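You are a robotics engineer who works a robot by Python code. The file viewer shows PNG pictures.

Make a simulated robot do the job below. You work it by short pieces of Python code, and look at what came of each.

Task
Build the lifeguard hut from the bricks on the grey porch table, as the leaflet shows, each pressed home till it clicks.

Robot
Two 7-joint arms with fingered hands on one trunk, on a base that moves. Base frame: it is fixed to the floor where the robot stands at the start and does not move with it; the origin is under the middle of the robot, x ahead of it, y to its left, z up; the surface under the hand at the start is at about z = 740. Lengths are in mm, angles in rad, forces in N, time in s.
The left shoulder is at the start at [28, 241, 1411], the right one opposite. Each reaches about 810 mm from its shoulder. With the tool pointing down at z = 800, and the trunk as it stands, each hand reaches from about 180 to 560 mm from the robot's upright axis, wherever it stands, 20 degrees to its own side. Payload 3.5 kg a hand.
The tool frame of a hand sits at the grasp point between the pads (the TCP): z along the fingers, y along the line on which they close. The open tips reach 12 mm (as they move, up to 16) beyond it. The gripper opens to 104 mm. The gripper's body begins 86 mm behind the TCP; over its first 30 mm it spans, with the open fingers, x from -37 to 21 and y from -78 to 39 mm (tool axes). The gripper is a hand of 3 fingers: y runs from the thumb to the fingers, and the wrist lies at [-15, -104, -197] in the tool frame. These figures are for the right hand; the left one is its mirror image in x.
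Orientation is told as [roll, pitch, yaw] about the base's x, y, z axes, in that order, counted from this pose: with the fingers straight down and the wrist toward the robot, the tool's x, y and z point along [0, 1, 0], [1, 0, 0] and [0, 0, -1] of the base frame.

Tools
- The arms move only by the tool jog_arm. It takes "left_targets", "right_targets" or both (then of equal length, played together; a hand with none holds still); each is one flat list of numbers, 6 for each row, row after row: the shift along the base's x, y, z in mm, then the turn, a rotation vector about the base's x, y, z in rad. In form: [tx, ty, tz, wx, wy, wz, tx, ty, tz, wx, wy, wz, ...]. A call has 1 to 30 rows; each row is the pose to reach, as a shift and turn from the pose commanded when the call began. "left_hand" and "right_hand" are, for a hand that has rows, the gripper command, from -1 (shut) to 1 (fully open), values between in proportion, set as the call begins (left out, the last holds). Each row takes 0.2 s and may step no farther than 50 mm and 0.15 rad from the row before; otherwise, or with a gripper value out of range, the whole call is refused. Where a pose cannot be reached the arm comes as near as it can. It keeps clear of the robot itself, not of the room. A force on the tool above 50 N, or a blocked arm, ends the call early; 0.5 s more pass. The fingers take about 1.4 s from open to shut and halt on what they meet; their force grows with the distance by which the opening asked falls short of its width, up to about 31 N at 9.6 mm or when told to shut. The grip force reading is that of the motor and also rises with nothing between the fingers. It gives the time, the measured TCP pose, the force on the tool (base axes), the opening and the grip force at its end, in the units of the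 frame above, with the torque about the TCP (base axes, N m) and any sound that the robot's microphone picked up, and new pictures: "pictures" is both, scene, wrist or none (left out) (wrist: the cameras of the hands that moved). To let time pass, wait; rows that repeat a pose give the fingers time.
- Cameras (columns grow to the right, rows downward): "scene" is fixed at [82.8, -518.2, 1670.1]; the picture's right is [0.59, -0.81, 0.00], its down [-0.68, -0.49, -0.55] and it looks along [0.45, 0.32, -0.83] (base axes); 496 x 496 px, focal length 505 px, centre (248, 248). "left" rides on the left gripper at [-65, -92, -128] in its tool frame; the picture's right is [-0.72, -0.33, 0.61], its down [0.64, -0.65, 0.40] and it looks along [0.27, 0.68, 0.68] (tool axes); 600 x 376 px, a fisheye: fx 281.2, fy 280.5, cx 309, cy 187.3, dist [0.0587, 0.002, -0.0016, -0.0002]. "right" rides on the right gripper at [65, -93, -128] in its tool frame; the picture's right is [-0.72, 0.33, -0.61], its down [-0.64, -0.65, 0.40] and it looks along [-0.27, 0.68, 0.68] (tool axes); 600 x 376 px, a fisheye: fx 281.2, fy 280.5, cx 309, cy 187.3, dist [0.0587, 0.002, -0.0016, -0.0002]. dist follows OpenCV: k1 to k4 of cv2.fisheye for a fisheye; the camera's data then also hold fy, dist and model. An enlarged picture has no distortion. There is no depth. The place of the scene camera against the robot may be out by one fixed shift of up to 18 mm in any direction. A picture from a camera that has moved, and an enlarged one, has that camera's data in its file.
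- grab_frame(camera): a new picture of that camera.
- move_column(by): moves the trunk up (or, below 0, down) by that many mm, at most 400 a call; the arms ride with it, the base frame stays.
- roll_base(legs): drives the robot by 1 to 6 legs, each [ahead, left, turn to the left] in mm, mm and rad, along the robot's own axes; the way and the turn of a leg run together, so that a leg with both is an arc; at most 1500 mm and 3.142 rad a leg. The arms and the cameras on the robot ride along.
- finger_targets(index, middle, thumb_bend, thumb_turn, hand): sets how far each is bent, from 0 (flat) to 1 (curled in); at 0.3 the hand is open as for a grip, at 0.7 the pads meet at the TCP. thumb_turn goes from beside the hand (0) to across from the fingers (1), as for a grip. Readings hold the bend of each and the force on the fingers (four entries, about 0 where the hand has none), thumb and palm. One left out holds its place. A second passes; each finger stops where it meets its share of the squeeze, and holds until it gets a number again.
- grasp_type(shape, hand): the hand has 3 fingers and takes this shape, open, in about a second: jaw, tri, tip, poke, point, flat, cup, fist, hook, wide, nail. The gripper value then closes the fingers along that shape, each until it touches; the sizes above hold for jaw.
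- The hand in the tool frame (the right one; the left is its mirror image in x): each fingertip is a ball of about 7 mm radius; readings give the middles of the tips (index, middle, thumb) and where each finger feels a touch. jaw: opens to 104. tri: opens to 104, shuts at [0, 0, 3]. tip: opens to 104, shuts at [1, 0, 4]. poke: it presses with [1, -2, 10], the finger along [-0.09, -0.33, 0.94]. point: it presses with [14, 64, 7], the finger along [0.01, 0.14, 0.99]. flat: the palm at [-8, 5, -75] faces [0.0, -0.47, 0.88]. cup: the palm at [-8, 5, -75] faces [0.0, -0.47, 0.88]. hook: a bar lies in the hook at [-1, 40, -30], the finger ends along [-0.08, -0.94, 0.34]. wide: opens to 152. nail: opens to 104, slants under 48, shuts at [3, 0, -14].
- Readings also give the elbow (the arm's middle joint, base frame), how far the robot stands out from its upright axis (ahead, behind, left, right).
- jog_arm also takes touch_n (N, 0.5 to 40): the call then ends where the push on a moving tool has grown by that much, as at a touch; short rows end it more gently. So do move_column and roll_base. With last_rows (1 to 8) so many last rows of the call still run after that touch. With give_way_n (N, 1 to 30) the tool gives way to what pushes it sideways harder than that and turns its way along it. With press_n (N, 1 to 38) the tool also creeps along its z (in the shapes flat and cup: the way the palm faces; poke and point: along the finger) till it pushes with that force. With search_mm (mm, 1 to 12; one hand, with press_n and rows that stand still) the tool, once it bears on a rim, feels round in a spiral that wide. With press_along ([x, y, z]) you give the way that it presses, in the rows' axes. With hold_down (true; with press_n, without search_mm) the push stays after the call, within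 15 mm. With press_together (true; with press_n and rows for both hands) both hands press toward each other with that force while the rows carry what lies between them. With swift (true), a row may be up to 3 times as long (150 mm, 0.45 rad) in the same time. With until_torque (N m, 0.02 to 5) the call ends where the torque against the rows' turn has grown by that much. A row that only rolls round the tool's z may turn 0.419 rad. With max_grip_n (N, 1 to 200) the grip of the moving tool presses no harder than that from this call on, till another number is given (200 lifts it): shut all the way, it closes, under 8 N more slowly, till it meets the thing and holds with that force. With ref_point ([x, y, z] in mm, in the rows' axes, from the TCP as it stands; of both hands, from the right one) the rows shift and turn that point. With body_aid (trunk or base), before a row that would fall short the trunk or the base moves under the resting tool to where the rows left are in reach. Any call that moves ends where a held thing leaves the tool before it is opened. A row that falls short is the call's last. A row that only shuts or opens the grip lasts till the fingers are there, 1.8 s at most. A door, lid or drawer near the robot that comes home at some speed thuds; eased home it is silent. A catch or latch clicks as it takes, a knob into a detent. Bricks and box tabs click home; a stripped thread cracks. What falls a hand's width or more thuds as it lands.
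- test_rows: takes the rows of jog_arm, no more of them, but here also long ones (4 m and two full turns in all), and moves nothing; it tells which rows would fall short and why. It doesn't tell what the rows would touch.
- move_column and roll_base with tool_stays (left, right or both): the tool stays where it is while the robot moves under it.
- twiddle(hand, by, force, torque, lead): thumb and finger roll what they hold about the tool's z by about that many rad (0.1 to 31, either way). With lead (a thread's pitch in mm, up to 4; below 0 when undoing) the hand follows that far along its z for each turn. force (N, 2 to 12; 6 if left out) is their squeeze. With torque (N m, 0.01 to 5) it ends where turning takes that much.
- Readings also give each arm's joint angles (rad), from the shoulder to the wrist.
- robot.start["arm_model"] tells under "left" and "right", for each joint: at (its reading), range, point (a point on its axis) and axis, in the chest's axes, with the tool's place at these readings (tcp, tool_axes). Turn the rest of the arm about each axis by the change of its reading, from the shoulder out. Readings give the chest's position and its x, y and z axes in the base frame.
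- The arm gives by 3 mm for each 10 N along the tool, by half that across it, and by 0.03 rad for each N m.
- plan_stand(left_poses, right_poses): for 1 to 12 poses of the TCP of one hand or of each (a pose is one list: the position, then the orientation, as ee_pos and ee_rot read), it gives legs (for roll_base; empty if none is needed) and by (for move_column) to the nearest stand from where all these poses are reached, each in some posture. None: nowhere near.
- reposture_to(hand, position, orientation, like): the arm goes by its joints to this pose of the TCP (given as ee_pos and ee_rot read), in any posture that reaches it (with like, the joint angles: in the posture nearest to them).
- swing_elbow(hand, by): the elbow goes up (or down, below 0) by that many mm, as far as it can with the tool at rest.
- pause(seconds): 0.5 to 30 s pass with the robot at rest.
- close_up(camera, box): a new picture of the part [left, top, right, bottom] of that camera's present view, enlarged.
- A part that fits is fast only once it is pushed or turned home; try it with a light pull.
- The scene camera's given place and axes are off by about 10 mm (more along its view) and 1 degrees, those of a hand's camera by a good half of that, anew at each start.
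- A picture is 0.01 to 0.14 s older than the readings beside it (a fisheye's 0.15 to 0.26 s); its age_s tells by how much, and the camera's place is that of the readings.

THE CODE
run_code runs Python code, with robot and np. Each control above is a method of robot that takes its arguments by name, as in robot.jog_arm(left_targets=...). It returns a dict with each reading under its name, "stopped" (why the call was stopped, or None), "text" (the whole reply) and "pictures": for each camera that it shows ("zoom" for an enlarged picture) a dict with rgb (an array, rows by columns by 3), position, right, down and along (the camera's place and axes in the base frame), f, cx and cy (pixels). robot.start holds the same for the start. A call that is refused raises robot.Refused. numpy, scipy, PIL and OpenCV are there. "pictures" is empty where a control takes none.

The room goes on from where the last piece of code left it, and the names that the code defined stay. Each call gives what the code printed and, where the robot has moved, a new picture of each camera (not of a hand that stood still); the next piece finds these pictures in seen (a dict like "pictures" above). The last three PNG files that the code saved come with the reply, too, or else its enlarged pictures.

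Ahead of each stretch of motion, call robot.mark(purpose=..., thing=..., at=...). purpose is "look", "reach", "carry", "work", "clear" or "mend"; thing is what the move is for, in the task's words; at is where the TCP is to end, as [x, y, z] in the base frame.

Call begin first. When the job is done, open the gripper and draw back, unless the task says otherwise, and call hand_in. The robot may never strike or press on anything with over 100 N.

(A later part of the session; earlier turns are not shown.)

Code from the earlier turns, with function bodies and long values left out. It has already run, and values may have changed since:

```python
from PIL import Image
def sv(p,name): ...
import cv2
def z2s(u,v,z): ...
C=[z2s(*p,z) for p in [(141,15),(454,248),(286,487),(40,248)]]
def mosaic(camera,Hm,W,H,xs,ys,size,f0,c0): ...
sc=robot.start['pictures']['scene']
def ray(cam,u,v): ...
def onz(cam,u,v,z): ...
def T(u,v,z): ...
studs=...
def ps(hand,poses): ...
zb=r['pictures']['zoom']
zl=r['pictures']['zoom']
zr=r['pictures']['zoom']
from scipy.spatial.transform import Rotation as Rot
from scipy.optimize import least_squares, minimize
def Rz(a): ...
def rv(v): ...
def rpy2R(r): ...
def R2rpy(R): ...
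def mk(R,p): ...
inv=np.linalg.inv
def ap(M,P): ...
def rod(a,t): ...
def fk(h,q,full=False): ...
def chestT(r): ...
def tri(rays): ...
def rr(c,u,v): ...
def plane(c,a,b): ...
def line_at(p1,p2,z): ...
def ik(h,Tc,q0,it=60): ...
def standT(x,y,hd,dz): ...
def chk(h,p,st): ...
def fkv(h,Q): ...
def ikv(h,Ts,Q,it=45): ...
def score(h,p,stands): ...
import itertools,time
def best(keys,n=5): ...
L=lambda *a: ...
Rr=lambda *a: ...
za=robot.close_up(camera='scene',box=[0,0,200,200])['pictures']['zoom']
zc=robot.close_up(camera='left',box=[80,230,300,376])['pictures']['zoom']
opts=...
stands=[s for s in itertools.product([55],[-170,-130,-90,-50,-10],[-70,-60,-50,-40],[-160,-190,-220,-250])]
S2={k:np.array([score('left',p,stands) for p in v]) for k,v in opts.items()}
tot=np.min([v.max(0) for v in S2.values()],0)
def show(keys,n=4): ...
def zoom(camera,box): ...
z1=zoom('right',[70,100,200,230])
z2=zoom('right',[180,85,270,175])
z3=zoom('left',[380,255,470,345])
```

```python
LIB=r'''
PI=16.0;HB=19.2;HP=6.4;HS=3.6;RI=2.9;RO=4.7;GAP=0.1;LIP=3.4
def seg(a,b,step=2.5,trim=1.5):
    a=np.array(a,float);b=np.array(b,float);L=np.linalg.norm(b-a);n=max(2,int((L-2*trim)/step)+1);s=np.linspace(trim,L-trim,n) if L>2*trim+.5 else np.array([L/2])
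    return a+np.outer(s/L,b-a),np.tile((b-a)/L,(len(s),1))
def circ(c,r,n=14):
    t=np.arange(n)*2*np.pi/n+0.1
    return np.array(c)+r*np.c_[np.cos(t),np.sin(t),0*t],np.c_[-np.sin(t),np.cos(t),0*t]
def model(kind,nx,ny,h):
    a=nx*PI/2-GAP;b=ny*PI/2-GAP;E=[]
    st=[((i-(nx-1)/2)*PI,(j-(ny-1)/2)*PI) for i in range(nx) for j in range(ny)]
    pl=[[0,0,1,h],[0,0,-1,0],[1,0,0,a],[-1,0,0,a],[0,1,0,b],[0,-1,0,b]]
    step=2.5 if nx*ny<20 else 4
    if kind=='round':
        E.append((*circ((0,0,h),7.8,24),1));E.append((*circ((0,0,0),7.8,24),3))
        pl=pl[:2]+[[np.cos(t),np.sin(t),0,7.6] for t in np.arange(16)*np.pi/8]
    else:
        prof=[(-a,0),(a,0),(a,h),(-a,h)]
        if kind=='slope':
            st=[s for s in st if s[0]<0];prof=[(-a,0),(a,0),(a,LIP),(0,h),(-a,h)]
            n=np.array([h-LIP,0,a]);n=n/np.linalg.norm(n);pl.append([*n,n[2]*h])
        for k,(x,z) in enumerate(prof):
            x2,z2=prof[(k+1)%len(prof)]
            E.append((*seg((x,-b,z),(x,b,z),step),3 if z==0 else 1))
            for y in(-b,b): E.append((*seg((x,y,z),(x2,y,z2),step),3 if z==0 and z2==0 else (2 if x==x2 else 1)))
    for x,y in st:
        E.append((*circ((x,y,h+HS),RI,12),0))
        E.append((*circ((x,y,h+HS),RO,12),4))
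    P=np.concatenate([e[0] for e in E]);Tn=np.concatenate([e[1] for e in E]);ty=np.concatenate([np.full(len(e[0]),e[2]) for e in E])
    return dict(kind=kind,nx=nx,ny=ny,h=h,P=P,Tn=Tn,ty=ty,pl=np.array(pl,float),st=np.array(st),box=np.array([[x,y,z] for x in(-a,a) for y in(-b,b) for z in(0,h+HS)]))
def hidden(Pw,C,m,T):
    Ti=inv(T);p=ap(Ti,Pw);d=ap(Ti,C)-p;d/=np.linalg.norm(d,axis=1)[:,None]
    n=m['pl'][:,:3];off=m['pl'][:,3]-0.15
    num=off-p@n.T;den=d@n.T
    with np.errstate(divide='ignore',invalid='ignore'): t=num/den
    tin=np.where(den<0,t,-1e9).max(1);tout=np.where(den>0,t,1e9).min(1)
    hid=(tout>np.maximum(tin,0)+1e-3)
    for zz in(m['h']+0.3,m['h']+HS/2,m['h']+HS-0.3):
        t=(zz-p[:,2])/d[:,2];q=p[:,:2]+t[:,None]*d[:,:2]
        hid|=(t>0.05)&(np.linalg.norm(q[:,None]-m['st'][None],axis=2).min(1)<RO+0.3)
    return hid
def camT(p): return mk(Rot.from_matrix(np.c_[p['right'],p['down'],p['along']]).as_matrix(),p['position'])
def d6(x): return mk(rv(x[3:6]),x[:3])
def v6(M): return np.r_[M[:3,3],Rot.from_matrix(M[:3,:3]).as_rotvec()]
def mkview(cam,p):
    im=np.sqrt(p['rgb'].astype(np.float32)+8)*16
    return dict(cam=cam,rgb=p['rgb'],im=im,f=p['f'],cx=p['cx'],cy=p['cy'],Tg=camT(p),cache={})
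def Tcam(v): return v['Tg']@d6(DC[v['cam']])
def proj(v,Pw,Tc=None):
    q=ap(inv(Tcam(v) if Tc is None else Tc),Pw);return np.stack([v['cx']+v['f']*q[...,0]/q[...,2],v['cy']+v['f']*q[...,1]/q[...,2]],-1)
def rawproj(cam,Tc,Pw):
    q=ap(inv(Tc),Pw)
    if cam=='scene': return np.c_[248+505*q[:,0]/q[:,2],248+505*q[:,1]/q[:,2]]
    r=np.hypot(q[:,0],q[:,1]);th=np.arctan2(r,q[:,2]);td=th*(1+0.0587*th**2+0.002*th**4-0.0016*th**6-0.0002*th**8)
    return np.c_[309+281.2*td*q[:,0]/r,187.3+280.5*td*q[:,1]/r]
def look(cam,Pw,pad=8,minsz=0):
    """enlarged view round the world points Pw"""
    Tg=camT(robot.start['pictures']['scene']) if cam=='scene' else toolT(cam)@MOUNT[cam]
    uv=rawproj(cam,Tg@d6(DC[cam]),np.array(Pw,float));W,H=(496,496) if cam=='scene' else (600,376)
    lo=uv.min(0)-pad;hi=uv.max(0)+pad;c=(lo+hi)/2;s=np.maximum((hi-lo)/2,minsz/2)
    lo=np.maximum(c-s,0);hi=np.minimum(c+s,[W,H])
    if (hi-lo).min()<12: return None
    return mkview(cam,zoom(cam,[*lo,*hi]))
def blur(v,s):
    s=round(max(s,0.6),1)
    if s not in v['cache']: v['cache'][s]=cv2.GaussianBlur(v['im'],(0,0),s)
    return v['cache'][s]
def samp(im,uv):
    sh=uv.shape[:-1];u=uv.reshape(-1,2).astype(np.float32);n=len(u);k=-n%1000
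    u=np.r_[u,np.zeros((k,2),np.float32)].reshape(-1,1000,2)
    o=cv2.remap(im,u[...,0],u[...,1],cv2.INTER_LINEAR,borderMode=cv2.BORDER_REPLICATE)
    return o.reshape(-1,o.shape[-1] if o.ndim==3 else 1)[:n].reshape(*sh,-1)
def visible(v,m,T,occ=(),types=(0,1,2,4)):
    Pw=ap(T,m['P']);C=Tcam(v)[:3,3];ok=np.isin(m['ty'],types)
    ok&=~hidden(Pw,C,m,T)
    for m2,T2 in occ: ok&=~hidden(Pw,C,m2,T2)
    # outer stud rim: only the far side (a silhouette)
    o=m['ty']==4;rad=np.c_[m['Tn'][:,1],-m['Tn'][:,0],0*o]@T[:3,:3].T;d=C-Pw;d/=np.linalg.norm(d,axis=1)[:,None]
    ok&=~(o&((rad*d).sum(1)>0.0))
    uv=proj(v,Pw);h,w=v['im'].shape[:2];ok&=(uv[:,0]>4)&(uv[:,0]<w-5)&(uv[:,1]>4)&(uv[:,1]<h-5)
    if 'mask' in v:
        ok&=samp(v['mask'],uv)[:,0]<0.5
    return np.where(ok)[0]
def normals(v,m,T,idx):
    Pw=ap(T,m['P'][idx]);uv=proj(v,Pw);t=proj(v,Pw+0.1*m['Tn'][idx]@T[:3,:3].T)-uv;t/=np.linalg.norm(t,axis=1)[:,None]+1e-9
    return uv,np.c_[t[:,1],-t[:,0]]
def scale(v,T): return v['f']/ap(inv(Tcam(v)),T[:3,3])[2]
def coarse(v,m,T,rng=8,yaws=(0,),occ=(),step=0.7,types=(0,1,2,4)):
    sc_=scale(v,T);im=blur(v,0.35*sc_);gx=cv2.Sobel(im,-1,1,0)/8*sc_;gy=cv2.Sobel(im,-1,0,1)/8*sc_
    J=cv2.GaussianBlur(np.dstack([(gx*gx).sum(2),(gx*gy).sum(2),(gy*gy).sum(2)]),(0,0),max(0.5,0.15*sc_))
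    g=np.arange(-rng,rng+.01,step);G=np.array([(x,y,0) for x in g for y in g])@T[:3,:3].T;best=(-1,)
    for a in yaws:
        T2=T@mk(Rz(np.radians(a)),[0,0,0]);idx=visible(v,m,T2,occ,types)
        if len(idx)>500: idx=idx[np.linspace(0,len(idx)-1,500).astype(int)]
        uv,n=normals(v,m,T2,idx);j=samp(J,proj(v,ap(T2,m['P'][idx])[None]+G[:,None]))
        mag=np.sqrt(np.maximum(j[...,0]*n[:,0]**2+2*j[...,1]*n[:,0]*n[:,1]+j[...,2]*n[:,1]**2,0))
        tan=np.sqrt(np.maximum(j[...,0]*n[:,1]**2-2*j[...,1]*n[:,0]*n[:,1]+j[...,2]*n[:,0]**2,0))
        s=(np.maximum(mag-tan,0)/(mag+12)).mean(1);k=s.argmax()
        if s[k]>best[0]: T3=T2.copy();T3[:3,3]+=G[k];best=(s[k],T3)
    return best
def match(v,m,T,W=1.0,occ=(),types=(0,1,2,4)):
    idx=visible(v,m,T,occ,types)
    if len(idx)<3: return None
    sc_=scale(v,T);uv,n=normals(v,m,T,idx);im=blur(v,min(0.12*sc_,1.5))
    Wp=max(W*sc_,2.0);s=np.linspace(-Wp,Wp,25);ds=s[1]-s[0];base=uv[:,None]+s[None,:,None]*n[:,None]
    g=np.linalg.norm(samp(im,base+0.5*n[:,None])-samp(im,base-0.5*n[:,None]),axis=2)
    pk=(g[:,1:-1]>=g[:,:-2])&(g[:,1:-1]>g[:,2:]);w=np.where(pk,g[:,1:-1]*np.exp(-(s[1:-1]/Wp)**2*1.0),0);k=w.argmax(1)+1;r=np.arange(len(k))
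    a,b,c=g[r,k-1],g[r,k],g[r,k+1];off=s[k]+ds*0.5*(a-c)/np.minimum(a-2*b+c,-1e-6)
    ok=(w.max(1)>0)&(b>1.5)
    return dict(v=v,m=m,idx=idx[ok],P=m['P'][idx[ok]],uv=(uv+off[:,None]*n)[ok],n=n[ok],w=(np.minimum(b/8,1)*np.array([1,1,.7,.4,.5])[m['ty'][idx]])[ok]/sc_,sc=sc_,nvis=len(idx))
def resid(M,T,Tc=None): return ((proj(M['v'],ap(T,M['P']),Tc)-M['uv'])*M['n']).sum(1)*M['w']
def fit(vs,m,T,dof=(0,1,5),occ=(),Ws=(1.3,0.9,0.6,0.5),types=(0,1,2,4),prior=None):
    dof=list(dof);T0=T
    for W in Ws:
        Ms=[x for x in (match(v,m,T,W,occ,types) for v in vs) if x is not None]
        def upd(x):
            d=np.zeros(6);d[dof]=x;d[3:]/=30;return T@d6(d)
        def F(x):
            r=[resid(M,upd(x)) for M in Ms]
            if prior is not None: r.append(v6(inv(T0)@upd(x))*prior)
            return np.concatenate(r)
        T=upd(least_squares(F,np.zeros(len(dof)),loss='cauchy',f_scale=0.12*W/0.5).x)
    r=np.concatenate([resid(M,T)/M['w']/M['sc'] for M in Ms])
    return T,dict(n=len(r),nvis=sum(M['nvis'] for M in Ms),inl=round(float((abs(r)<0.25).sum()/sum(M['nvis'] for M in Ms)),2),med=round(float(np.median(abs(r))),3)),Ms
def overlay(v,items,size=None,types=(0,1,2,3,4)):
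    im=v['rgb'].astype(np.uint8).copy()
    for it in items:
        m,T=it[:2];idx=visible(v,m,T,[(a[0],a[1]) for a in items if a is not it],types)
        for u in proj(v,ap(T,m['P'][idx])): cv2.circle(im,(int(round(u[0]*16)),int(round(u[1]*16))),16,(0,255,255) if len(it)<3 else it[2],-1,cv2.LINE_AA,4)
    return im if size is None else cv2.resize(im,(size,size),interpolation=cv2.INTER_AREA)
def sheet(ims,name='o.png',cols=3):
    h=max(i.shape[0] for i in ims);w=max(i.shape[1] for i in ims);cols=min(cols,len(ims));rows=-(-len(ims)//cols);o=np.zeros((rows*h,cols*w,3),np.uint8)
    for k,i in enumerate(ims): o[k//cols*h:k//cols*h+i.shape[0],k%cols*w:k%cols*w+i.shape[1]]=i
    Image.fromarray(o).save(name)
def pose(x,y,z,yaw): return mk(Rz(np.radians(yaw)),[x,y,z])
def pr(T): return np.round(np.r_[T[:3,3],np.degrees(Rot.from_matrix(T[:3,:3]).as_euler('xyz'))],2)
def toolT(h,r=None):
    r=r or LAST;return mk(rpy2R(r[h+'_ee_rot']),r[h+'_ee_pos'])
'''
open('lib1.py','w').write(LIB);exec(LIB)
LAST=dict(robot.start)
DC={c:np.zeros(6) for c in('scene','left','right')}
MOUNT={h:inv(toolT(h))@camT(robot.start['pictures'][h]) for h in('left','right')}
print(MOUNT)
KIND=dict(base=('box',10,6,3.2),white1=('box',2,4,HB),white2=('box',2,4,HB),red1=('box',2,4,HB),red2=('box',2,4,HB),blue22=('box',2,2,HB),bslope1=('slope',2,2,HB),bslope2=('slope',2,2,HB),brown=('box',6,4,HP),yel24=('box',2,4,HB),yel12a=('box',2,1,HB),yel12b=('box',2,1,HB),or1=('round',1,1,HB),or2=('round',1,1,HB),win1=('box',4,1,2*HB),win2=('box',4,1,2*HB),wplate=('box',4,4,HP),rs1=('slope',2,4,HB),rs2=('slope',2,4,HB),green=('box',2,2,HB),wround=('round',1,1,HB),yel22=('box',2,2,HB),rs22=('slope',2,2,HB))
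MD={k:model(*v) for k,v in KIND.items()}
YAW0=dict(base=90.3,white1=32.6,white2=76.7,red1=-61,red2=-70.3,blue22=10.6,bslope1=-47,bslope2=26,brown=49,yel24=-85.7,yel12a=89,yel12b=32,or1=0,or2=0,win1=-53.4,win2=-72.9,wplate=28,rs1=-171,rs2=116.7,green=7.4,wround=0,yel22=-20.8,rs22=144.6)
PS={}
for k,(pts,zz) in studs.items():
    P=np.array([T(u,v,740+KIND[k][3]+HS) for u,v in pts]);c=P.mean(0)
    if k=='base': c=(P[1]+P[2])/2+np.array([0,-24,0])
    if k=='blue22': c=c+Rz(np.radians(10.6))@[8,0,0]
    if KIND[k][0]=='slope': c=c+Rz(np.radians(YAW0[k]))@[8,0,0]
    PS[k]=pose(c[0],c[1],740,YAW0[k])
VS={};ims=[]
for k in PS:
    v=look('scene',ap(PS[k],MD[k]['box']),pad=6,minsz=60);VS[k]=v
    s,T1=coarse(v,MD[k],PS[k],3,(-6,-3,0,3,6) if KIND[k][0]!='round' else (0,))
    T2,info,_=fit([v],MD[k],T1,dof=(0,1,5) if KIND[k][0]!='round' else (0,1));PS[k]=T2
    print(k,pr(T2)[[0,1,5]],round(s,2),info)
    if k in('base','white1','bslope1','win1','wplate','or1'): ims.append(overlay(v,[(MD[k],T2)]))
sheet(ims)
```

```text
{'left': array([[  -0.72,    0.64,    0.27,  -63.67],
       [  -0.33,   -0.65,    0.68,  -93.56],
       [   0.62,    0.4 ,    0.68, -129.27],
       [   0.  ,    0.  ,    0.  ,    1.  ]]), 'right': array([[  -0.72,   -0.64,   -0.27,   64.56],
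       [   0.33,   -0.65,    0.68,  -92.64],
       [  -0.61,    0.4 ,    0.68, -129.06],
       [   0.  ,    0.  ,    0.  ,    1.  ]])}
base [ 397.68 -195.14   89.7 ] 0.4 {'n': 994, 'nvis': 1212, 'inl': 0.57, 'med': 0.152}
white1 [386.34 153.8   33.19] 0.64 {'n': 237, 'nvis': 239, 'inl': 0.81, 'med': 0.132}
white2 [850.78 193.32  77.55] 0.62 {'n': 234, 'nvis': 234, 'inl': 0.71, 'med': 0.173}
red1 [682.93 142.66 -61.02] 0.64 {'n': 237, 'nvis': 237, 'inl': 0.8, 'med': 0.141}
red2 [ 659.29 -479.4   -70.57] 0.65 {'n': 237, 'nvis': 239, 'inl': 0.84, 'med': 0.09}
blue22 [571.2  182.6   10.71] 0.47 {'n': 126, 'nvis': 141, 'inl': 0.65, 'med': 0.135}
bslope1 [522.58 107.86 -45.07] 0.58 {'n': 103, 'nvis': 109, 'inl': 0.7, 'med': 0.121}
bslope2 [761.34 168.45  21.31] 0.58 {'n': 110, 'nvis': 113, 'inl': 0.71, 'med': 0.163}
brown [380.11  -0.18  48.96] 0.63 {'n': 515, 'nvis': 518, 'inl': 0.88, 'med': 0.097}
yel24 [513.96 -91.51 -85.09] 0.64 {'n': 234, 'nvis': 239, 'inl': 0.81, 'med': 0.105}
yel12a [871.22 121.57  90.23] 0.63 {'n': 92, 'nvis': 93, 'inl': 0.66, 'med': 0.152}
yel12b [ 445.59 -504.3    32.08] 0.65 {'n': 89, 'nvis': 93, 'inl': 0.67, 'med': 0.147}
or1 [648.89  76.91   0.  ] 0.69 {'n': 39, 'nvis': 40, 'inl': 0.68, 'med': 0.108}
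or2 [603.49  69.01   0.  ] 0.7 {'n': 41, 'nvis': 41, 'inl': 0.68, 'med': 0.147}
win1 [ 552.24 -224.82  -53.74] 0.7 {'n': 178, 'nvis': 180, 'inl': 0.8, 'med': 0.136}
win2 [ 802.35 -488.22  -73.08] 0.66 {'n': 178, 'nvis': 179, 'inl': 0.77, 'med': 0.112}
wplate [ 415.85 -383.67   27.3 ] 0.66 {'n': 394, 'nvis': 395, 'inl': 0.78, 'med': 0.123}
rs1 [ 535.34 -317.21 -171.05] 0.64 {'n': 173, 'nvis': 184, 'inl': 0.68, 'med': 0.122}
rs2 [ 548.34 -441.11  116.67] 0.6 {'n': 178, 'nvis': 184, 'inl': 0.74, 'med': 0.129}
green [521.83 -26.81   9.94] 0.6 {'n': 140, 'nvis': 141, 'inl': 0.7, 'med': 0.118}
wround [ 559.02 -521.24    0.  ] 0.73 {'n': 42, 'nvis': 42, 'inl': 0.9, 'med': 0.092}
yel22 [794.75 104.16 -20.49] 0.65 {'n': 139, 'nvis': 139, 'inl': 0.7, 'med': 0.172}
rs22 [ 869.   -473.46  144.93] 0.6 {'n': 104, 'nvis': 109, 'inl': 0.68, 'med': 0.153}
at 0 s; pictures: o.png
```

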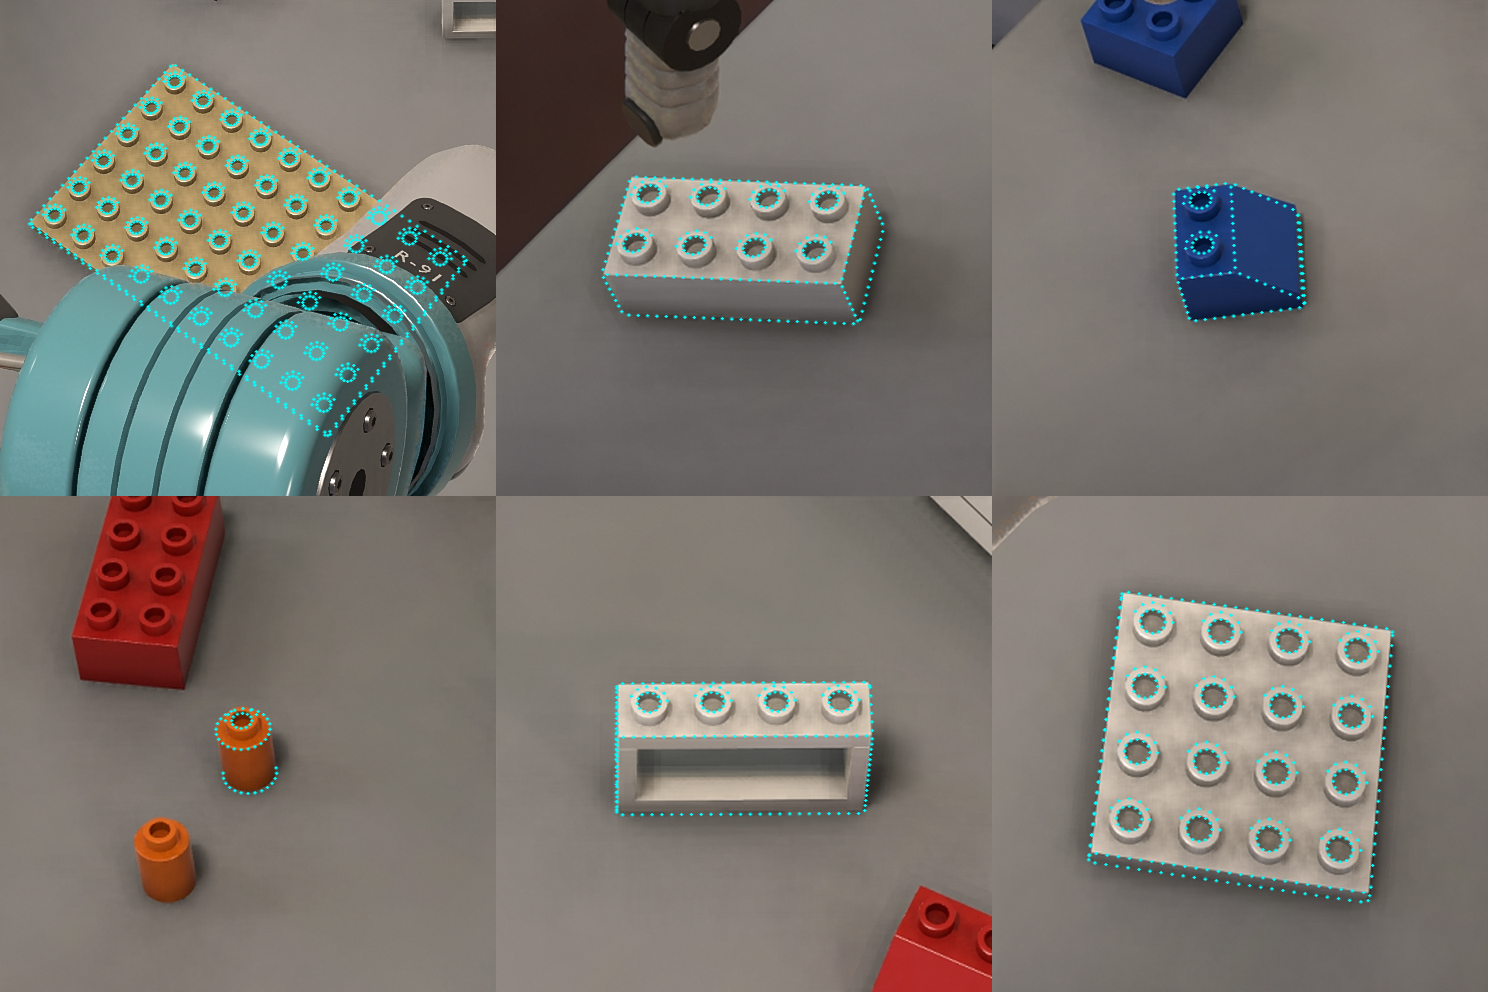

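```python
OBS=[]
ims=[]
vis={'right':['base','white1','brown','yel24','green','bslope1','win1','rs1','rs2','wplate'],'left':['base','brown','yel24','green','bslope1','blue22','win1','rs1','rs2','red2','wplate']}
vis['right'].remove('white1')
for k in PS: OBS.append(dict(v=VS[k],k=k,T=PS[k].copy()))
for h in vis:
    for k in vis[h]:
        T0=PS[k].copy();T0[0,3]-=15
        v=look(h,ap(T0,MD[k]['box']),pad=14,minsz=60)
        s,T1=coarse(v,MD[k],T0,16,(-2,0,2),step=1.0)
        T2,info,_=fit([v],MD[k],T1,dof=(0,1,2,5));OBS.append(dict(v=v,k=k,T=T2))
        print(h,k,(pr(T2)-pr(PS[k]))[[0,1,2,5]],round(s,2),info)
        ims.append(overlay(v,[(MD[k],T2)],300))
sheet(ims,cols=5)
```

```text
right base [-15.3   -9.17   2.09   0.05] 0.55 {'n': 1201, 'nvis': 1219, 'inl': 0.85, 'med': 0.099}
right brown [-13.05  -4.8   -4.71  -0.02] 0.41 {'n': 509, 'nvis': 514, 'inl': 0.32, 'med': 0.444}
right yel24 [-14.13  -7.86  -0.6    0.04] 0.65 {'n': 230, 'nvis': 237, 'inl': 0.74, 'med': 0.086}
right green [-10.18  -4.47  -5.6    0.09] 0.61 {'n': 131, 'nvis': 138, 'inl': 0.68, 'med': 0.153}
right bslope1 [-14.12  -7.43  -1.24  -0.61] 0.58 {'n': 96, 'nvis': 106, 'inl': 0.65, 'med': 0.129}
right win1 [-11.84  -7.65  -2.54   0.49] 0.63 {'n': 172, 'nvis': 176, 'inl': 0.72, 'med': 0.122}
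right rs1 [-12.84  -8.39  -1.44   0.23] 0.6 {'n': 179, 'nvis': 181, 'inl': 0.8, 'med': 0.08}
right rs2 [-11.59  -9.12  -1.95  -0.49] 0.58 {'n': 165, 'nvis': 185, 'inl': 0.65, 'med': 0.161}
right wplate [-13.37  -8.46  -1.43   0.05] 0.67 {'n': 397, 'nvis': 397, 'inl': 0.93, 'med': 0.073}
left base [-26.61 -12.15   8.17  -0.06] 0.46 {'n': 1203, 'nvis': 1218, 'inl': 0.6, 'med': 0.194}
left brown [-25.57 -10.67   3.2   -0.18] 0.62 {'n': 520, 'nvis': 520, 'inl': 0.93, 'med': 0.093}
left yel24 [-24.81 -11.17   3.71  -0.32] 0.63 {'n': 240, 'nvis': 240, 'inl': 0.92, 'med': 0.083}
left green [-22.86 -10.74  -0.67  -0.2 ] 0.69 {'n': 144, 'nvis': 144, 'inl': 0.9, 'med': 0.113}
left bslope1 [-26.4  -12.61   3.89  -0.72] 0.62 {'n': 105, 'nvis': 115, 'inl': 0.77, 'med': 0.095}
left blue22 [-25.81 -12.67   2.33  -0.07] 0.57 {'n': 127, 'nvis': 141, 'inl': 0.74, 'med': 0.085}
left win1 [-22.95 -12.1    3.03   0.24] 0.55 {'n': 179, 'nvis': 179, 'inl': 0.82, 'med': 0.11}
left rs1 [-26.05 -10.72   8.49   0.34] 0.59 {'n': 174, 'nvis': 184, 'inl': 0.68, 'med': 0.068}
left rs2 [-24.52 -12.44   7.77  -0.03] 0.58 {'n': 175, 'nvis': 176, 'inl': 0.73, 'med': 0.154}
left red2 [-27.55   0.22   6.1    0.19] 0.31 {'n': 167, 'nvis': 229, 'inl': 0.52, 'med': 0.145}
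left wplate [-25.57 -11.22   7.7   -0.11] 0.57 {'n': 360, 'nvis': 362, 'inl': 0.83, 'med': 0.127}
at 0 s; pictures: o.png
```

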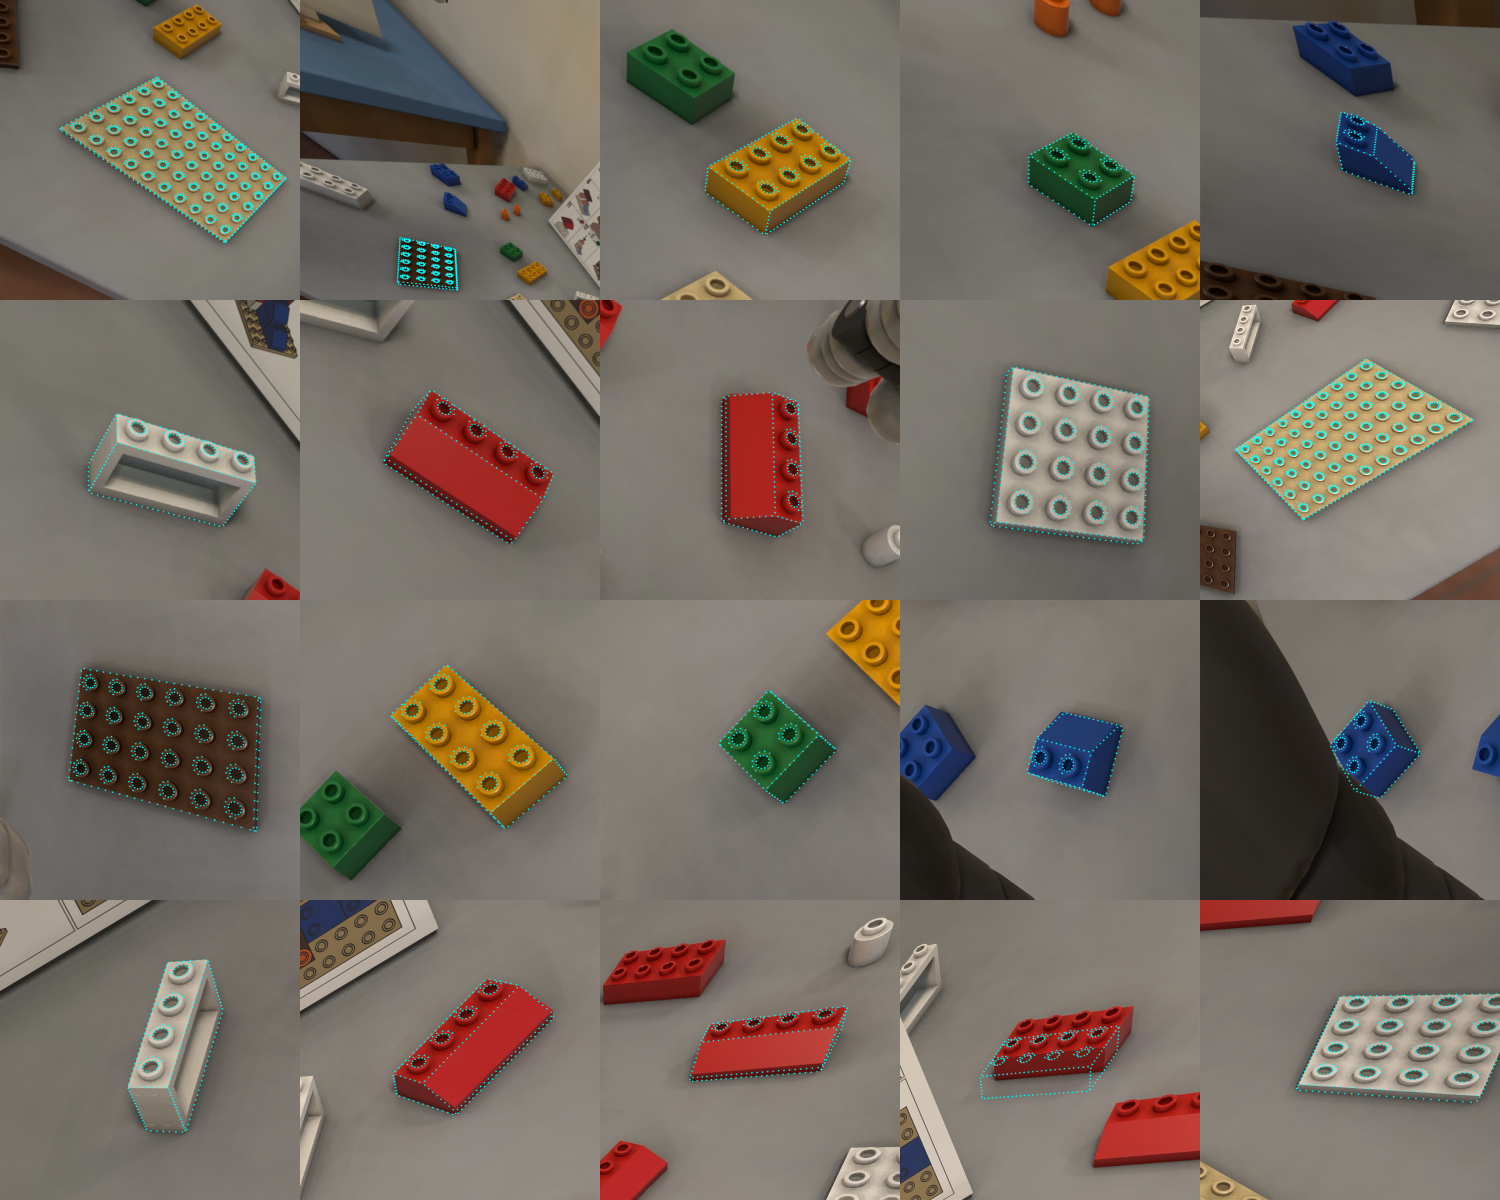

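```python
OBS=[o for o in OBS if (o['v']['cam'],o['k']) not in(('right','brown'),('left','red2'))]
def shape_fit():
    Ms=[]
    for o in OBS:
        if KIND[o['k']][0]=='round': continue
        M=match(o['v'],MD[o['k']],o['T'],0.8)
        Ms.append((o,M))
    # per-observation 6-dof free, shared shape
    A=[];b=[]
    for o,M in Ms:
        m=M['m'];P=M['P'];ty=m['ty'][M['idx']];Tn=m['Tn'][M['idx']];rad=np.c_[Tn[:,1],-Tn[:,0],0*ty]
        D=[np.isin(ty,(0,4))[:,None]*np.array([0,0,1.]),(ty==0)[:,None]*rad,(ty==4)[:,None]*rad]
        e=np.isin(ty,(1,2,3));a=m['nx']*8-.5;bb=m['ny']*8-.5
        D.append(-np.c_[np.sign(P[:,0])*(abs(P[:,0])>a)*e,np.sign(P[:,1])*(abs(P[:,1])>bb)*e,0*e])
        D.append(((abs(P[:,2]-LIP)<.01)&(m['kind']=='slope'))[:,None]*np.array([0,0,1.]))
        r0=resid(M,o['T']);w=1/np.sqrt(1+(r0/0.25)**2)
        Js=np.array([(resid({**M,'P':P+0.01*d},o['T'])-r0)/0.01 for d in D]).T*w[:,None]
        Jp=np.array([(resid(M,o['T']@d6(np.eye(6)[i]*1e-4))-r0)/1e-4 for i in (0,1,2,5)]).T*w[:,None]
        Q=np.linalg.qr(Jp)[0];A.append(Js-Q@(Q.T@Js));b.append(r0*w-Q@(Q.T@(r0*w)))
    return -np.linalg.lstsq(np.concatenate(A),np.concatenate(b),rcond=None)[0]
for it in range(4):
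    d=shape_fit();HS+=d[0];RI+=d[1];RO+=d[2];GAP+=d[3];LIP+=d[4];print(HS,RI,RO,GAP,LIP)
    MD={k:model(*v) for k,v in KIND.items()}
    for o in OBS: o['T'],o['info'],_=fit([o['v']],MD[o['k']],o['T'],dof=(0,1,2,5) if KIND[o['k']][0]!='round' else (0,1),Ws=(0.8,0.5))
print([(o['v']['cam'][0],o['k'],o['info']['inl'],float(pr(o['T'])[2])) for o in OBS])
```

```text
3.9802585827431556 2.9186407793814775 4.581246056700169 0.21467603645377534 3.222984788260173
4.096805048040417 2.9249306012591774 4.5565062849304026 0.24409395110662319 2.9844593089617417
4.13959927919141 2.9265250778860734 4.552100915943053 0.25234864414614355 2.8194763088570927
4.152840024018483 2.926402237612304 4.550691556778226 0.2544534931663293 2.687255502404245
[('s', 'base', 0.62, 741.4), ('s', 'white1', 0.96, 741.2), ('s', 'white2', 0.92, 747.58), ('s', 'red1', 0.94, 744.89), ('s', 'red2', 0.97, 739.41), ('s', 'blue22', 0.71, 740.83), ('s', 'bslope1', 0.74, 724.45), ('s', 'bslope2', 0.8, 744.41), ('s', 'brown', 0.93, 742.4), ('s', 'yel24', 0.95, 739.62), ('s', 'yel12a', 0.89, 744.93), ('s', 'yel12b', 0.93, 732.78), ('s', 'or1', 0.95, 740.0), ('s', 'or2', 0.95, 740.0), ('s', 'win1', 0.93, 739.47), ('s', 'win2', 0.9, 737.61), ('s', 'wplate', 0.99, 736.66), ('s', 'rs1', 0.89, 737.23), ('s', 'rs2', 0.82, 743.26), ('s', 'green', 0.95, 738.85), ('s', 'wround', 0.98, 740.0), ('s', 'yel22', 0.96, 743.72), ('s', 'rs22', 0.79, 736.13), ('r', 'base', 0.89, 742.01), ('r', 'yel24', 0.94, 739.31), ('r', 'green', 0.92, 737.42), ('r', 'bslope1', 0.69, 740.56), ('r', 'win1', 0.88, 739.36), ('r', 'rs1', 0.92, 738.19), ('r', 'rs2', 0.73, 738.51), ('r', 'wplate', 0.98, 738.7), ('l', 'base', 0.93, 749.25), ('l', 'brown', 0.97, 743.26), ('l', 'yel24', 0.98, 745.02), ('l', 'green', 0.99, 743.19), ('l', 'bslope1', 0.79, 745.47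), ('l', 'blue22', 0.86, 741.41), ('l', 'win1', 0.9, 747.63), ('l', 'rs1', 0.77, 748.25), ('l', 'rs2', 0.91, 747.65), ('l', 'wplate', 0.96, 748.07)]
at 0 s; pictures: none, as the robot has not moved
```

```python
LIB2=r'''
def mkobs(v,k,T,occ=(),key=None,stop=None,info=None):
    """reduce the edge matches to a pose in the camera frame and its square-root information"""
    m=MD[k];M=match(v,m,T,0.5,occ);r0=resid(M,T);w=1/np.sqrt(1+(r0/0.15)**2)
    J=np.array([(resid(M,T@d6(np.eye(6)[i]*1e-4))-r0)/1e-4 for i in range(6)]).T*w[:,None]
    sig=0.12*max(1,np.sqrt(len(r0)/25))*max(1,2.5/M['sc'])
    H=J.T@J/sig**2;g=J.T@(r0*w)/sig**2
    ev,U=np.linalg.eigh(H);ev=np.maximum(ev,1e-9);S=(U*np.sqrt(ev)).T
    return dict(cam=v['cam'],Tg=v['Tg'],k=key or k,Tco=inv(Tcam(v))@T,S=S,r0=(U.T@g)/np.sqrt(ev),stop=stop if stop is not None else STOP[0])
def bundle(G,verbose=True):
    global ZT,ZB,TILT
    keys=sorted({o['k'] for o in G});cams=['scene','left','right'];stops=sorted({(o['cam'],o['stop']) for o in G if o['cam']!='scene'})
    x0=np.r_[np.concatenate([DC[c] for c in cams]),ZT,ZB,TILT,np.concatenate([[PS[k][0,3],PS[k][1,3],np.arctan2(PS[k][1,0],PS[k][0,0])] for k in keys]),np.zeros(6*len(stops))]
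    n0=22;n1=n0+3*len(keys)
    def P(x,k):
        a=x[n0+3*keys.index(k):][:3]
        return mk(rv([x[21],-x[20],0])@Rz(a[2]),[a[0],a[1],x[18]+(x[19] if k.startswith('base') else 0)+x[20]*(a[0]-400)+x[21]*(a[1]+200)])
    def one(x,o):
        Tc=o['Tg']@d6(x[6*cams.index(o['cam']):][:6])
        if o['cam']!='scene': Tc=Tc@d6(x[n1+6*stops.index((o['cam'],o['stop'])):][:6])
        r=o['S']@v6(inv(o['Tco'])@inv(Tc)@P(x,o['k']))+o['r0'];n=r@r
        return r*np.sqrt(25*np.log1p(n/25)/max(n,1e-9))
    sg=np.r_[[15]*3,[.015]*3,[4]*3,[.008]*3,[4]*3,[.008]*3]
    def F(x): return np.concatenate([one(x,o) for o in G]+[x[:18]/sg,[(x[18]-740)/6,x[19]/SZB],x[20:22]/0.002,(x[n1:].reshape(-1,6)/np.array([.3,.3,.3,.001,.001,.001])).ravel()])
    from scipy.sparse import lil_matrix
    sp=lil_matrix((len(F(x0)),len(x0)))
    for i,o in enumerate(G):
        c=6*cams.index(o['cam']);sp[6*i:6*i+6,c:c+6]=1;sp[6*i:6*i+6,18:22]=1;j=n0+3*keys.index(o['k']);sp[6*i:6*i+6,j:j+3]=1
        if o['cam']!='scene': j=n1+6*stops.index((o['cam'],o['stop']));sp[6*i:6*i+6,j:j+6]=1
    b=6*len(G)
    for i in range(22): sp[b+i,i]=1
    for i in range(6*len(stops)): sp[b+22+i,n1+i]=1
    from scipy.optimize._numdiff import approx_derivative,group_columns
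    sp=sp.tocsr();gr=group_columns(sp)
    Jf=lambda x: approx_derivative(F,x,method='2-point',abs_step=1e-6,sparsity=(sp,gr)).toarray()
    s=least_squares(F,x0,jac=Jf,x_scale='jac',max_nfev=30);x=s.x
    sd=np.sqrt(np.diag(np.linalg.pinv(s.jac.T@s.jac+1e-6*np.eye(len(x)))))
    for i,c in enumerate(cams): DC[c]=x[6*i:6*i+6].copy()
    ZT,ZB,TILT=x[18],x[19],x[20:22].copy()
    for k in keys: PS[k]=P(x,k)
    if verbose:
        u=np.array([1,1,1,1000,1000,1000])
        for i,c in enumerate(cams): print(c,DC[c]*u,'+-',sd[6*i:6*i+6]*u)
        print('ZT %.2f+-%.2f ZB %.2f+-%.2f'%(ZT,sd[18],ZB,sd[19]),'tilt',TILT*1000,'cost %.1f n %d'%(s.cost,len(G)))
        bad=[(o['cam'],o['k'],o['stop'],round(float(np.linalg.norm(one(x,o))),1)) for o in G if np.linalg.norm(one(x,o))>4.5]
        if bad: print('bad',bad)
    return {st:x[n1+6*i:n1+6*i+6] for i,st in enumerate(stops)}
'''
open('lib2.py','w').write(LIB2);exec(LIB2)
LIP=3.2;GAP=0.25;HS=4.2
MD={k:model(*v) for k,v in KIND.items()}
STOP=[0];ZT=740.;ZB=0.;TILT=np.zeros(2);SZB=4
G=[mkobs(o['v'],o['k'],o['T']) for o in OBS]
_=bundle(G)
for k in PS: print(k,pr(PS[k])[[0,1,2,5]],end='; ')
v1=look('right',ap(PS['rs2'],MD['rs2']['box']),pad=3);v2=look('left',ap(PS['bslope1'],MD['bslope1']['box']),pad=3);v3=look('right',ap(PS['base'],[[-80,48,0],[-50,48,0],[-80,20,0]]),pad=5)
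sheet([overlay(v1,[(MD['rs2'],PS['rs2'])]),overlay(v2,[(MD['bslope1'],PS['bslope1'])]),overlay(v3,[(MD['base'],PS['base'])])])
```

```text
scene [-12.22   7.9  -15.84  -8.33   8.9    3.37] +- [3.36 3.07 2.67 1.95 3.2  4.43]
left [ 1.17 -3.8   6.59  0.62 -4.35  9.18] +- [2.7  2.79 2.7  3.56 2.84 3.83]
right [-1.11  1.41 -5.74 -6.69  4.13  3.33] +- [2.71 2.76 2.7  3.62 2.82 3.82]
ZT 740.83+-2.55 ZB 3.24+-0.13 tilt [ 2.66 -0.47] cost 78.9 n 41
bad [('scene', 'bslope1', 0, 5.7)]
base [ 377.36 -205.36  744.02   89.3 ]; white1 [369.02 144.27 740.59  32.84]; white2 [831.35 177.78 741.8   77.01]; red1 [664.42 129.51 741.38 -61.5 ]; red2 [ 639.65 -491.33  741.61  -70.89]; blue22 [553.58 170.63 741.07  10.2 ]; bslope1 [504.56  96.78 740.97 -46.19]; bslope2 [742.64 154.29 741.58  20.61]; brown [361.87  -9.16 740.64  48.44]; yel24 [ 495.42 -101.55  741.04  -85.64]; yel12a [851.76 106.6  741.89  90.03]; yel12b [ 425.37 -514.74  741.05   32.51]; or1 [ 630.36   64.95  741.32 -160.7 ]; or2 [585.59  57.32 741.21 113.01]; win1 [ 533.51 -234.99  741.2   -53.96]; win2 [ 783.15 -501.05  741.99  -73.2 ]; wplate [ 395.91 -393.26  740.91   26.94]; rs1 [ 515.93 -327.59  741.2  -171.27]; rs2 [ 528.72 -452.11  741.29  116.34]; green [503.48 -37.14 741.03   9.41]; wround [ 539.08 -532.57  741.36  -89.62]; yel22 [775.68  89.96 741.7  -21.03]; rs22 [ 849.35 -487.25  742.16  145.79];
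at 0 s; pictures: o.png
```

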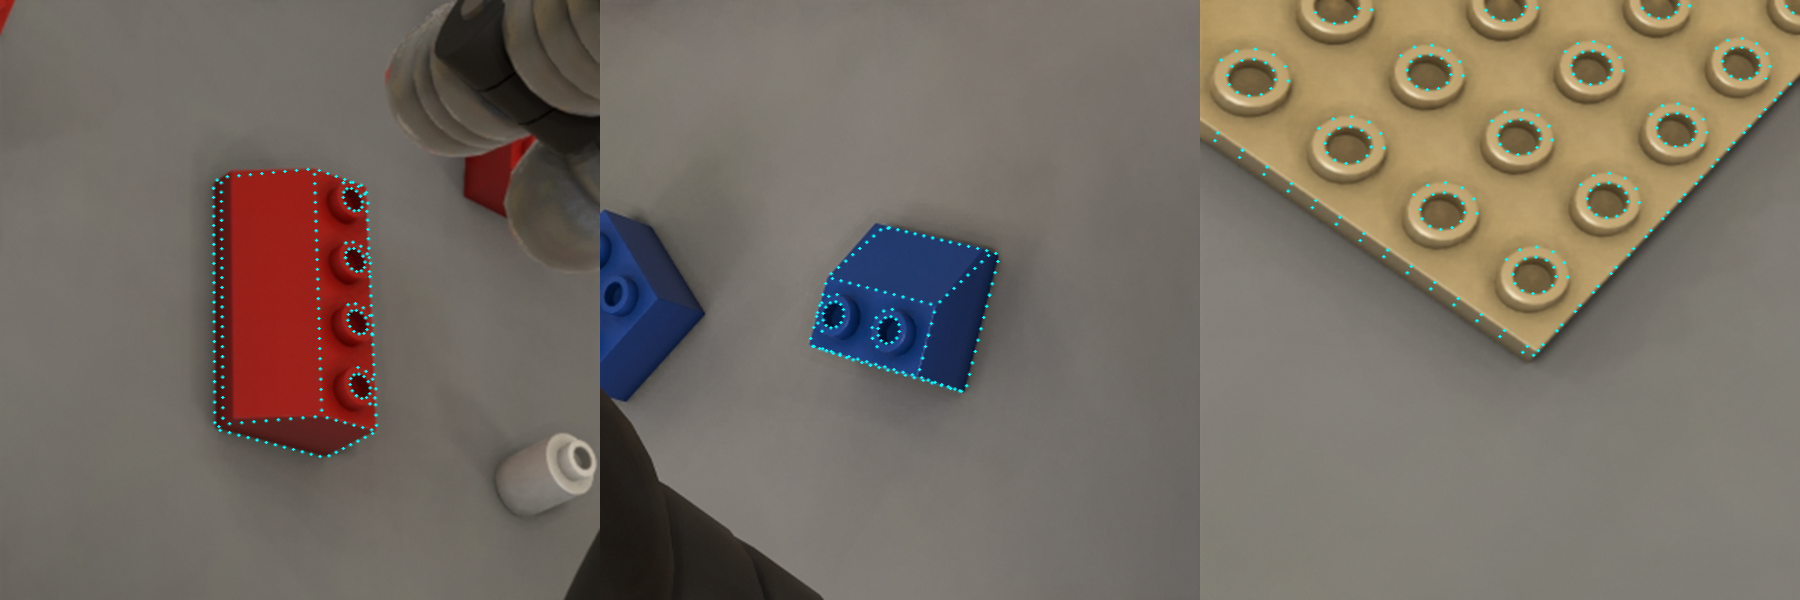

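```python
KIND['base']=('box',10,6,HP);LIP=6.6
MD={k:model(*v) for k,v in KIND.items()}
PS['base'][2,3]=ZT;ZB=0;SZB=0.05
for o in OBS: o['T'],o['info'],_=fit([o['v']],MD[o['k']],PS[o['k']],dof=(0,1) if KIND[o['k']][0]=='round' else (0,1,5),Ws=(0.8,0.5))
d=shape_fit();print(d);LIP+=d[4]*1.3;MD={k:model(*v) for k,v in KIND.items()}
print([(o['k'],o['info']['inl']) for o in OBS if KIND[o['k']][0]=='slope'])
G=[mkobs(o['v'],o['k'],o['T']) for o in OBS];_=bundle(G)
def cc(p,cam):
    M=camT(p)@d6(DC[cam]);return {**p,'position':M[:3,3],'right':M[:3,0],'down':M[:3,1],'along':M[:3,2]}
zb2,zl2,zr2,sc2=cc(zb,'scene'),cc(zl,'left'),cc(zr,'right'),cc(sc,'scene')
print('table edge',onz(zb2,38,54,ZT),onz(zl2,102,325,ZT),onz(zl2,598,38,ZT),onz(zr2,598,265,ZT),onz(zr2,100,35,ZT))
print('anchorL',tri([rr(zb2,185,290),rr(zl2,250,278),rr(zr2,98,121)]),'anchorR',tri([rr(zl2,413,289),rr(zr2,178,240)]))
sA=(plane(zl2,(258,290),(420,598)),plane(zb2,(180,285),(55,135)))
sB=(plane(zl2,(245,290),(143,598)),plane(zb2,(175,287),(65,195)))
sC=(plane(zl2,(425,298),(598,447)),plane(zr2,(165,241),(0,239)))
for s in(sA,sB,sC): print([line_at(*s,z) for z in(330,740,1000)])
for n,p in dict(leafBL=(711,355),leafBR=(1198,823),leafback=(1440,633),tabcornerfar=(645,50),wall=(1719,520)).items(): print(n,onz(sc2,40+p[0]/4,80+p[1]/4,ZT))
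for zz in(980,1000,1020): print(onz(sc2,*C[0],zz),onz(sc2,*C[1],zz))
print('leg',onz(zb2,245,268,0),onz(zr2,195,99,0))
```

```text
[ 0.01  0.    0.01 -0.    0.38]
[('bslope1', 0.96), ('bslope2', 0.84), ('rs1', 0.79), ('rs2', 0.94), ('rs22', 0.84), ('bslope1', 0.8), ('rs1', 0.82), ('rs2', 0.75), ('bslope1', 0.95), ('rs1', 0.88), ('rs2', 0.81)]
scene [ -9.61   5.62 -15.52 -10.29   4.78  -0.74] +- [3.36 3.07 2.67 1.93 3.22 4.45]
left [ 1.32 -3.1   6.25 -3.38 -5.9   5.56] +- [2.7  2.79 2.7  3.58 2.84 3.84]
right [-0.68  1.12 -5.48 -4.5   0.87 -0.77] +- [2.71 2.76 2.7  3.62 2.83 3.83]
ZT 740.56+-2.55 ZB 0.01+-0.05 tilt [ 1.3  -0.14] cost 31.9 n 41
table edge [221.76 191.6  740.56] [226.21 193.5  740.56] [ 260.38 -386.21  740.56] [ 282.07 -703.1   740.56] [230.75 -67.18 740.56]
anchorL (array([164.96,  72.89, 282.76]), [1.5, 1.4, 0.8]) anchorR (array([  75.79, -163.09,  289.85]), [1.4, 1.4])
[array([160.7,  61.3, 330. ]), array([149.83,  -7.15, 740.  ]), array([ 142.94,  -50.55, 1000.  ])]
[array([155.43,  90.16, 330.  ]), array([130.54, 115.58, 740.  ]), array([ 114.76,  131.7 , 1000.  ])]
[array([  76.63, -163.45,  330.  ]), array([ 105.86, -141.25,  740.  ]), array([ 124.39, -127.18, 1000.  ])]
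leafBL [705.61  28.59 740.56]
leafBR [ 597.24 -379.35  740.56]
leafback [ 782.09 -428.38  740.56]
tabcornerfar [899.67 235.52 740.56]
wall [ 949.65 -524.4   740.56]
[874.61   7.94 980.  ] [ 765.54 -412.72  980.  ]
[ 851.51   -7.09 1000.  ] [ 745.57 -415.73 1000.  ]
[ 828.42  -22.12 1020.  ] [ 725.59 -418.75 1020.  ]
leg [269.74 137.34   0.  ] [274.6  127.14   0.  ]
at 0 s; pictures: none, as the robot has not moved
```

```python
def pk(k,yaws,dz=13): return [(PS[k][0,3],PS[k][1,3],ZT+dz,a) for a in yaws]
opts={'white1':pk('white1',[-57,-147]),'white2':pk('white2',[-13]),'red1':pk('red1',[29,-61]),'red2':pk('red2',[-71]),'blue22':pk('blue22',[-80,10]),'bs1':pk('bslope1',[-136]),'bs2':pk('bslope2',[-69]),'brown':pk('brown',[-41.5],7),'y24':pk('yel24',[4,-86]),'y12a':pk('yel12a',[-10]),'y12b':pk('yel12b',[-57.5]),'pl':[(377,-270,760,0)],'pl2':[(377,-140,760,0)],'pl3':[(353,-245,815,0)],'pl4':[(353,-197,815,0)],'pl-90':[(377,-270,760,-90)],'pl-90b':[(377,-205,760,-90)]}
stands=[s for s in itertools.product([0,30],[-110,-80,-50,-20,10],[-75,-65,-55,-45],[-150,-180,-210,-240])]
S2={k:np.array([score('left',p,stands) for p in v]) for k,v in opts.items()}
show([k for k in S2],3);print();show([k for k in S2 if k not in('red2',)],3);print();show([k for k in S2 if k not in('red2','pl3','pl4')],2)
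```

```text
(0, -110, -75, -150) -1.0 {'white1': [0.1, 0.73], 'white2': [-1.0], 'red1': [0.61, 0.37], 'red2': [0.23], 'blue22': [0.49, 0.32], 'bs1': [0.78], 'bs2': [-1.0], 'brown': [0.4], 'y24': [0.38, 0.75], 'y12a': [-1.0], 'y12b': [1.06], 'pl': [0.41], 'pl2': [0.29], 'pl3': [0.23], 'pl4': [0.14], 'pl-90': [0.47], 'pl-90b': [0.42]}
(0, -110, -75, -180) -1.0 {'white1': [0.12, 0.73], 'white2': [-1.0], 'red1': [0.59, 0.58], 'red2': [0.63], 'blue22': [0.5, 0.26], 'bs1': [0.81], 'bs2': [-1.0], 'brown': [0.35], 'y24': [0.32, 0.64], 'y12a': [-1.0], 'y12b': [1.0], 'pl': [0.35], 'pl2': [0.17], 'pl3': [0.13], 'pl4': [0.03], 'pl-90': [0.36], 'pl-90b': [0.31]}
(0, -110, -75, -210) -1.0 {'white1': [0.13, 0.73], 'white2': [-1.0], 'red1': [0.58, 0.61], 'red2': [0.81], 'blue22': [0.5, 0.28], 'bs1': [0.83], 'bs2': [-1.0], 'brown': [0.25], 'y24': [0.22, 0.55], 'y12a': [-1.0], 'y12b': [0.93], 'pl': [0.27], 'pl2': [0.06], 'pl3': [0.04], 'pl4': [-1.0], 'pl-90': [0.26], 'pl-90b': [0.21]}

(0, -110, -75, -150) -1.0 {'white1': [0.1, 0.73], 'white2': [-1.0], 'red1': [0.61, 0.37], 'red2': [0.23], 'blue22': [0.49, 0.32], 'bs1': [0.78], 'bs2': [-1.0], 'brown': [0.4], 'y24': [0.38, 0.75], 'y12a': [-1.0], 'y12b': [1.06], 'pl': [0.41], 'pl2': [0.29], 'pl3': [0.23], 'pl4': [0.14], 'pl-90': [0.47], 'pl-90b': [0.42]}
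(0, -110, -75, -180) -1.0 {'white1': [0.12, 0.73], 'white2': [-1.0], 'red1': [0.59, 0.58], 'red2': [0.63], 'blue22': [0.5, 0.26], 'bs1': [0.81], 'bs2': [-1.0], 'brown': [0.35], 'y24': [0.32, 0.64], 'y12a': [-1.0], 'y12b': [1.0], 'pl': [0.35], 'pl2': [0.17], 'pl3': [0.13], 'pl4': [0.03], 'pl-90': [0.36], 'pl-90b': [0.31]}
(0, -110, -75, -210) -1.0 {'white1': [0.13, 0.73], 'white2': [-1.0], 'red1': [0.58, 0.61], 'red2': [0.81], 'blue22': [0.5, 0.28], 'bs1': [0.83], 'bs2': [-1.0], 'brown': [0.25], 'y24': [0.22, 0.55], 'y12a': [-1.0], 'y12b': [0.93], 'pl': [0.27], 'pl2': [0.06], 'pl3': [0.04], 'pl4': [-1.0], 'pl-90': [0.26], 'pl-90b': [0.21]}

(30, -20, -75, -180) 0.22 {'white1': [0.4, 0.6], 'white2': [0.48], 'red1': [0.55, 0.85], 'red2': [-1.0], 'blue22': [0.74, 0.19], 'bs1': [0.92], 'bs2': [0.34], 'brown': [0.22], 'y24': [0.35, 0.52], 'y12a': [0.6], 'y12b': [0.84], 'pl': [0.28], 'pl2': [0.28], 'pl3': [-1.0], 'pl4': [0.22], 'pl-90': [0.46], 'pl-90b': [0.34]}
(30, -20, -65, -180) 0.2 {'white1': [0.42, 0.55], 'white2': [0.57], 'red1': [0.67, 0.96], 'red2': [-1.0], 'blue22': [0.94, 0.36], 'bs1': [0.9], 'bs2': [0.54], 'brown': [0.2], 'y24': [0.43, 0.57], 'y12a': [0.58], 'y12b': [0.54], 'pl': [0.29], 'pl2': [0.37], 'pl3': [-1.0], 'pl4': [-1.0], 'pl-90': [0.58], 'pl-90b': [0.43]}
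at 0 s; pictures: none, as the robot has not moved
```

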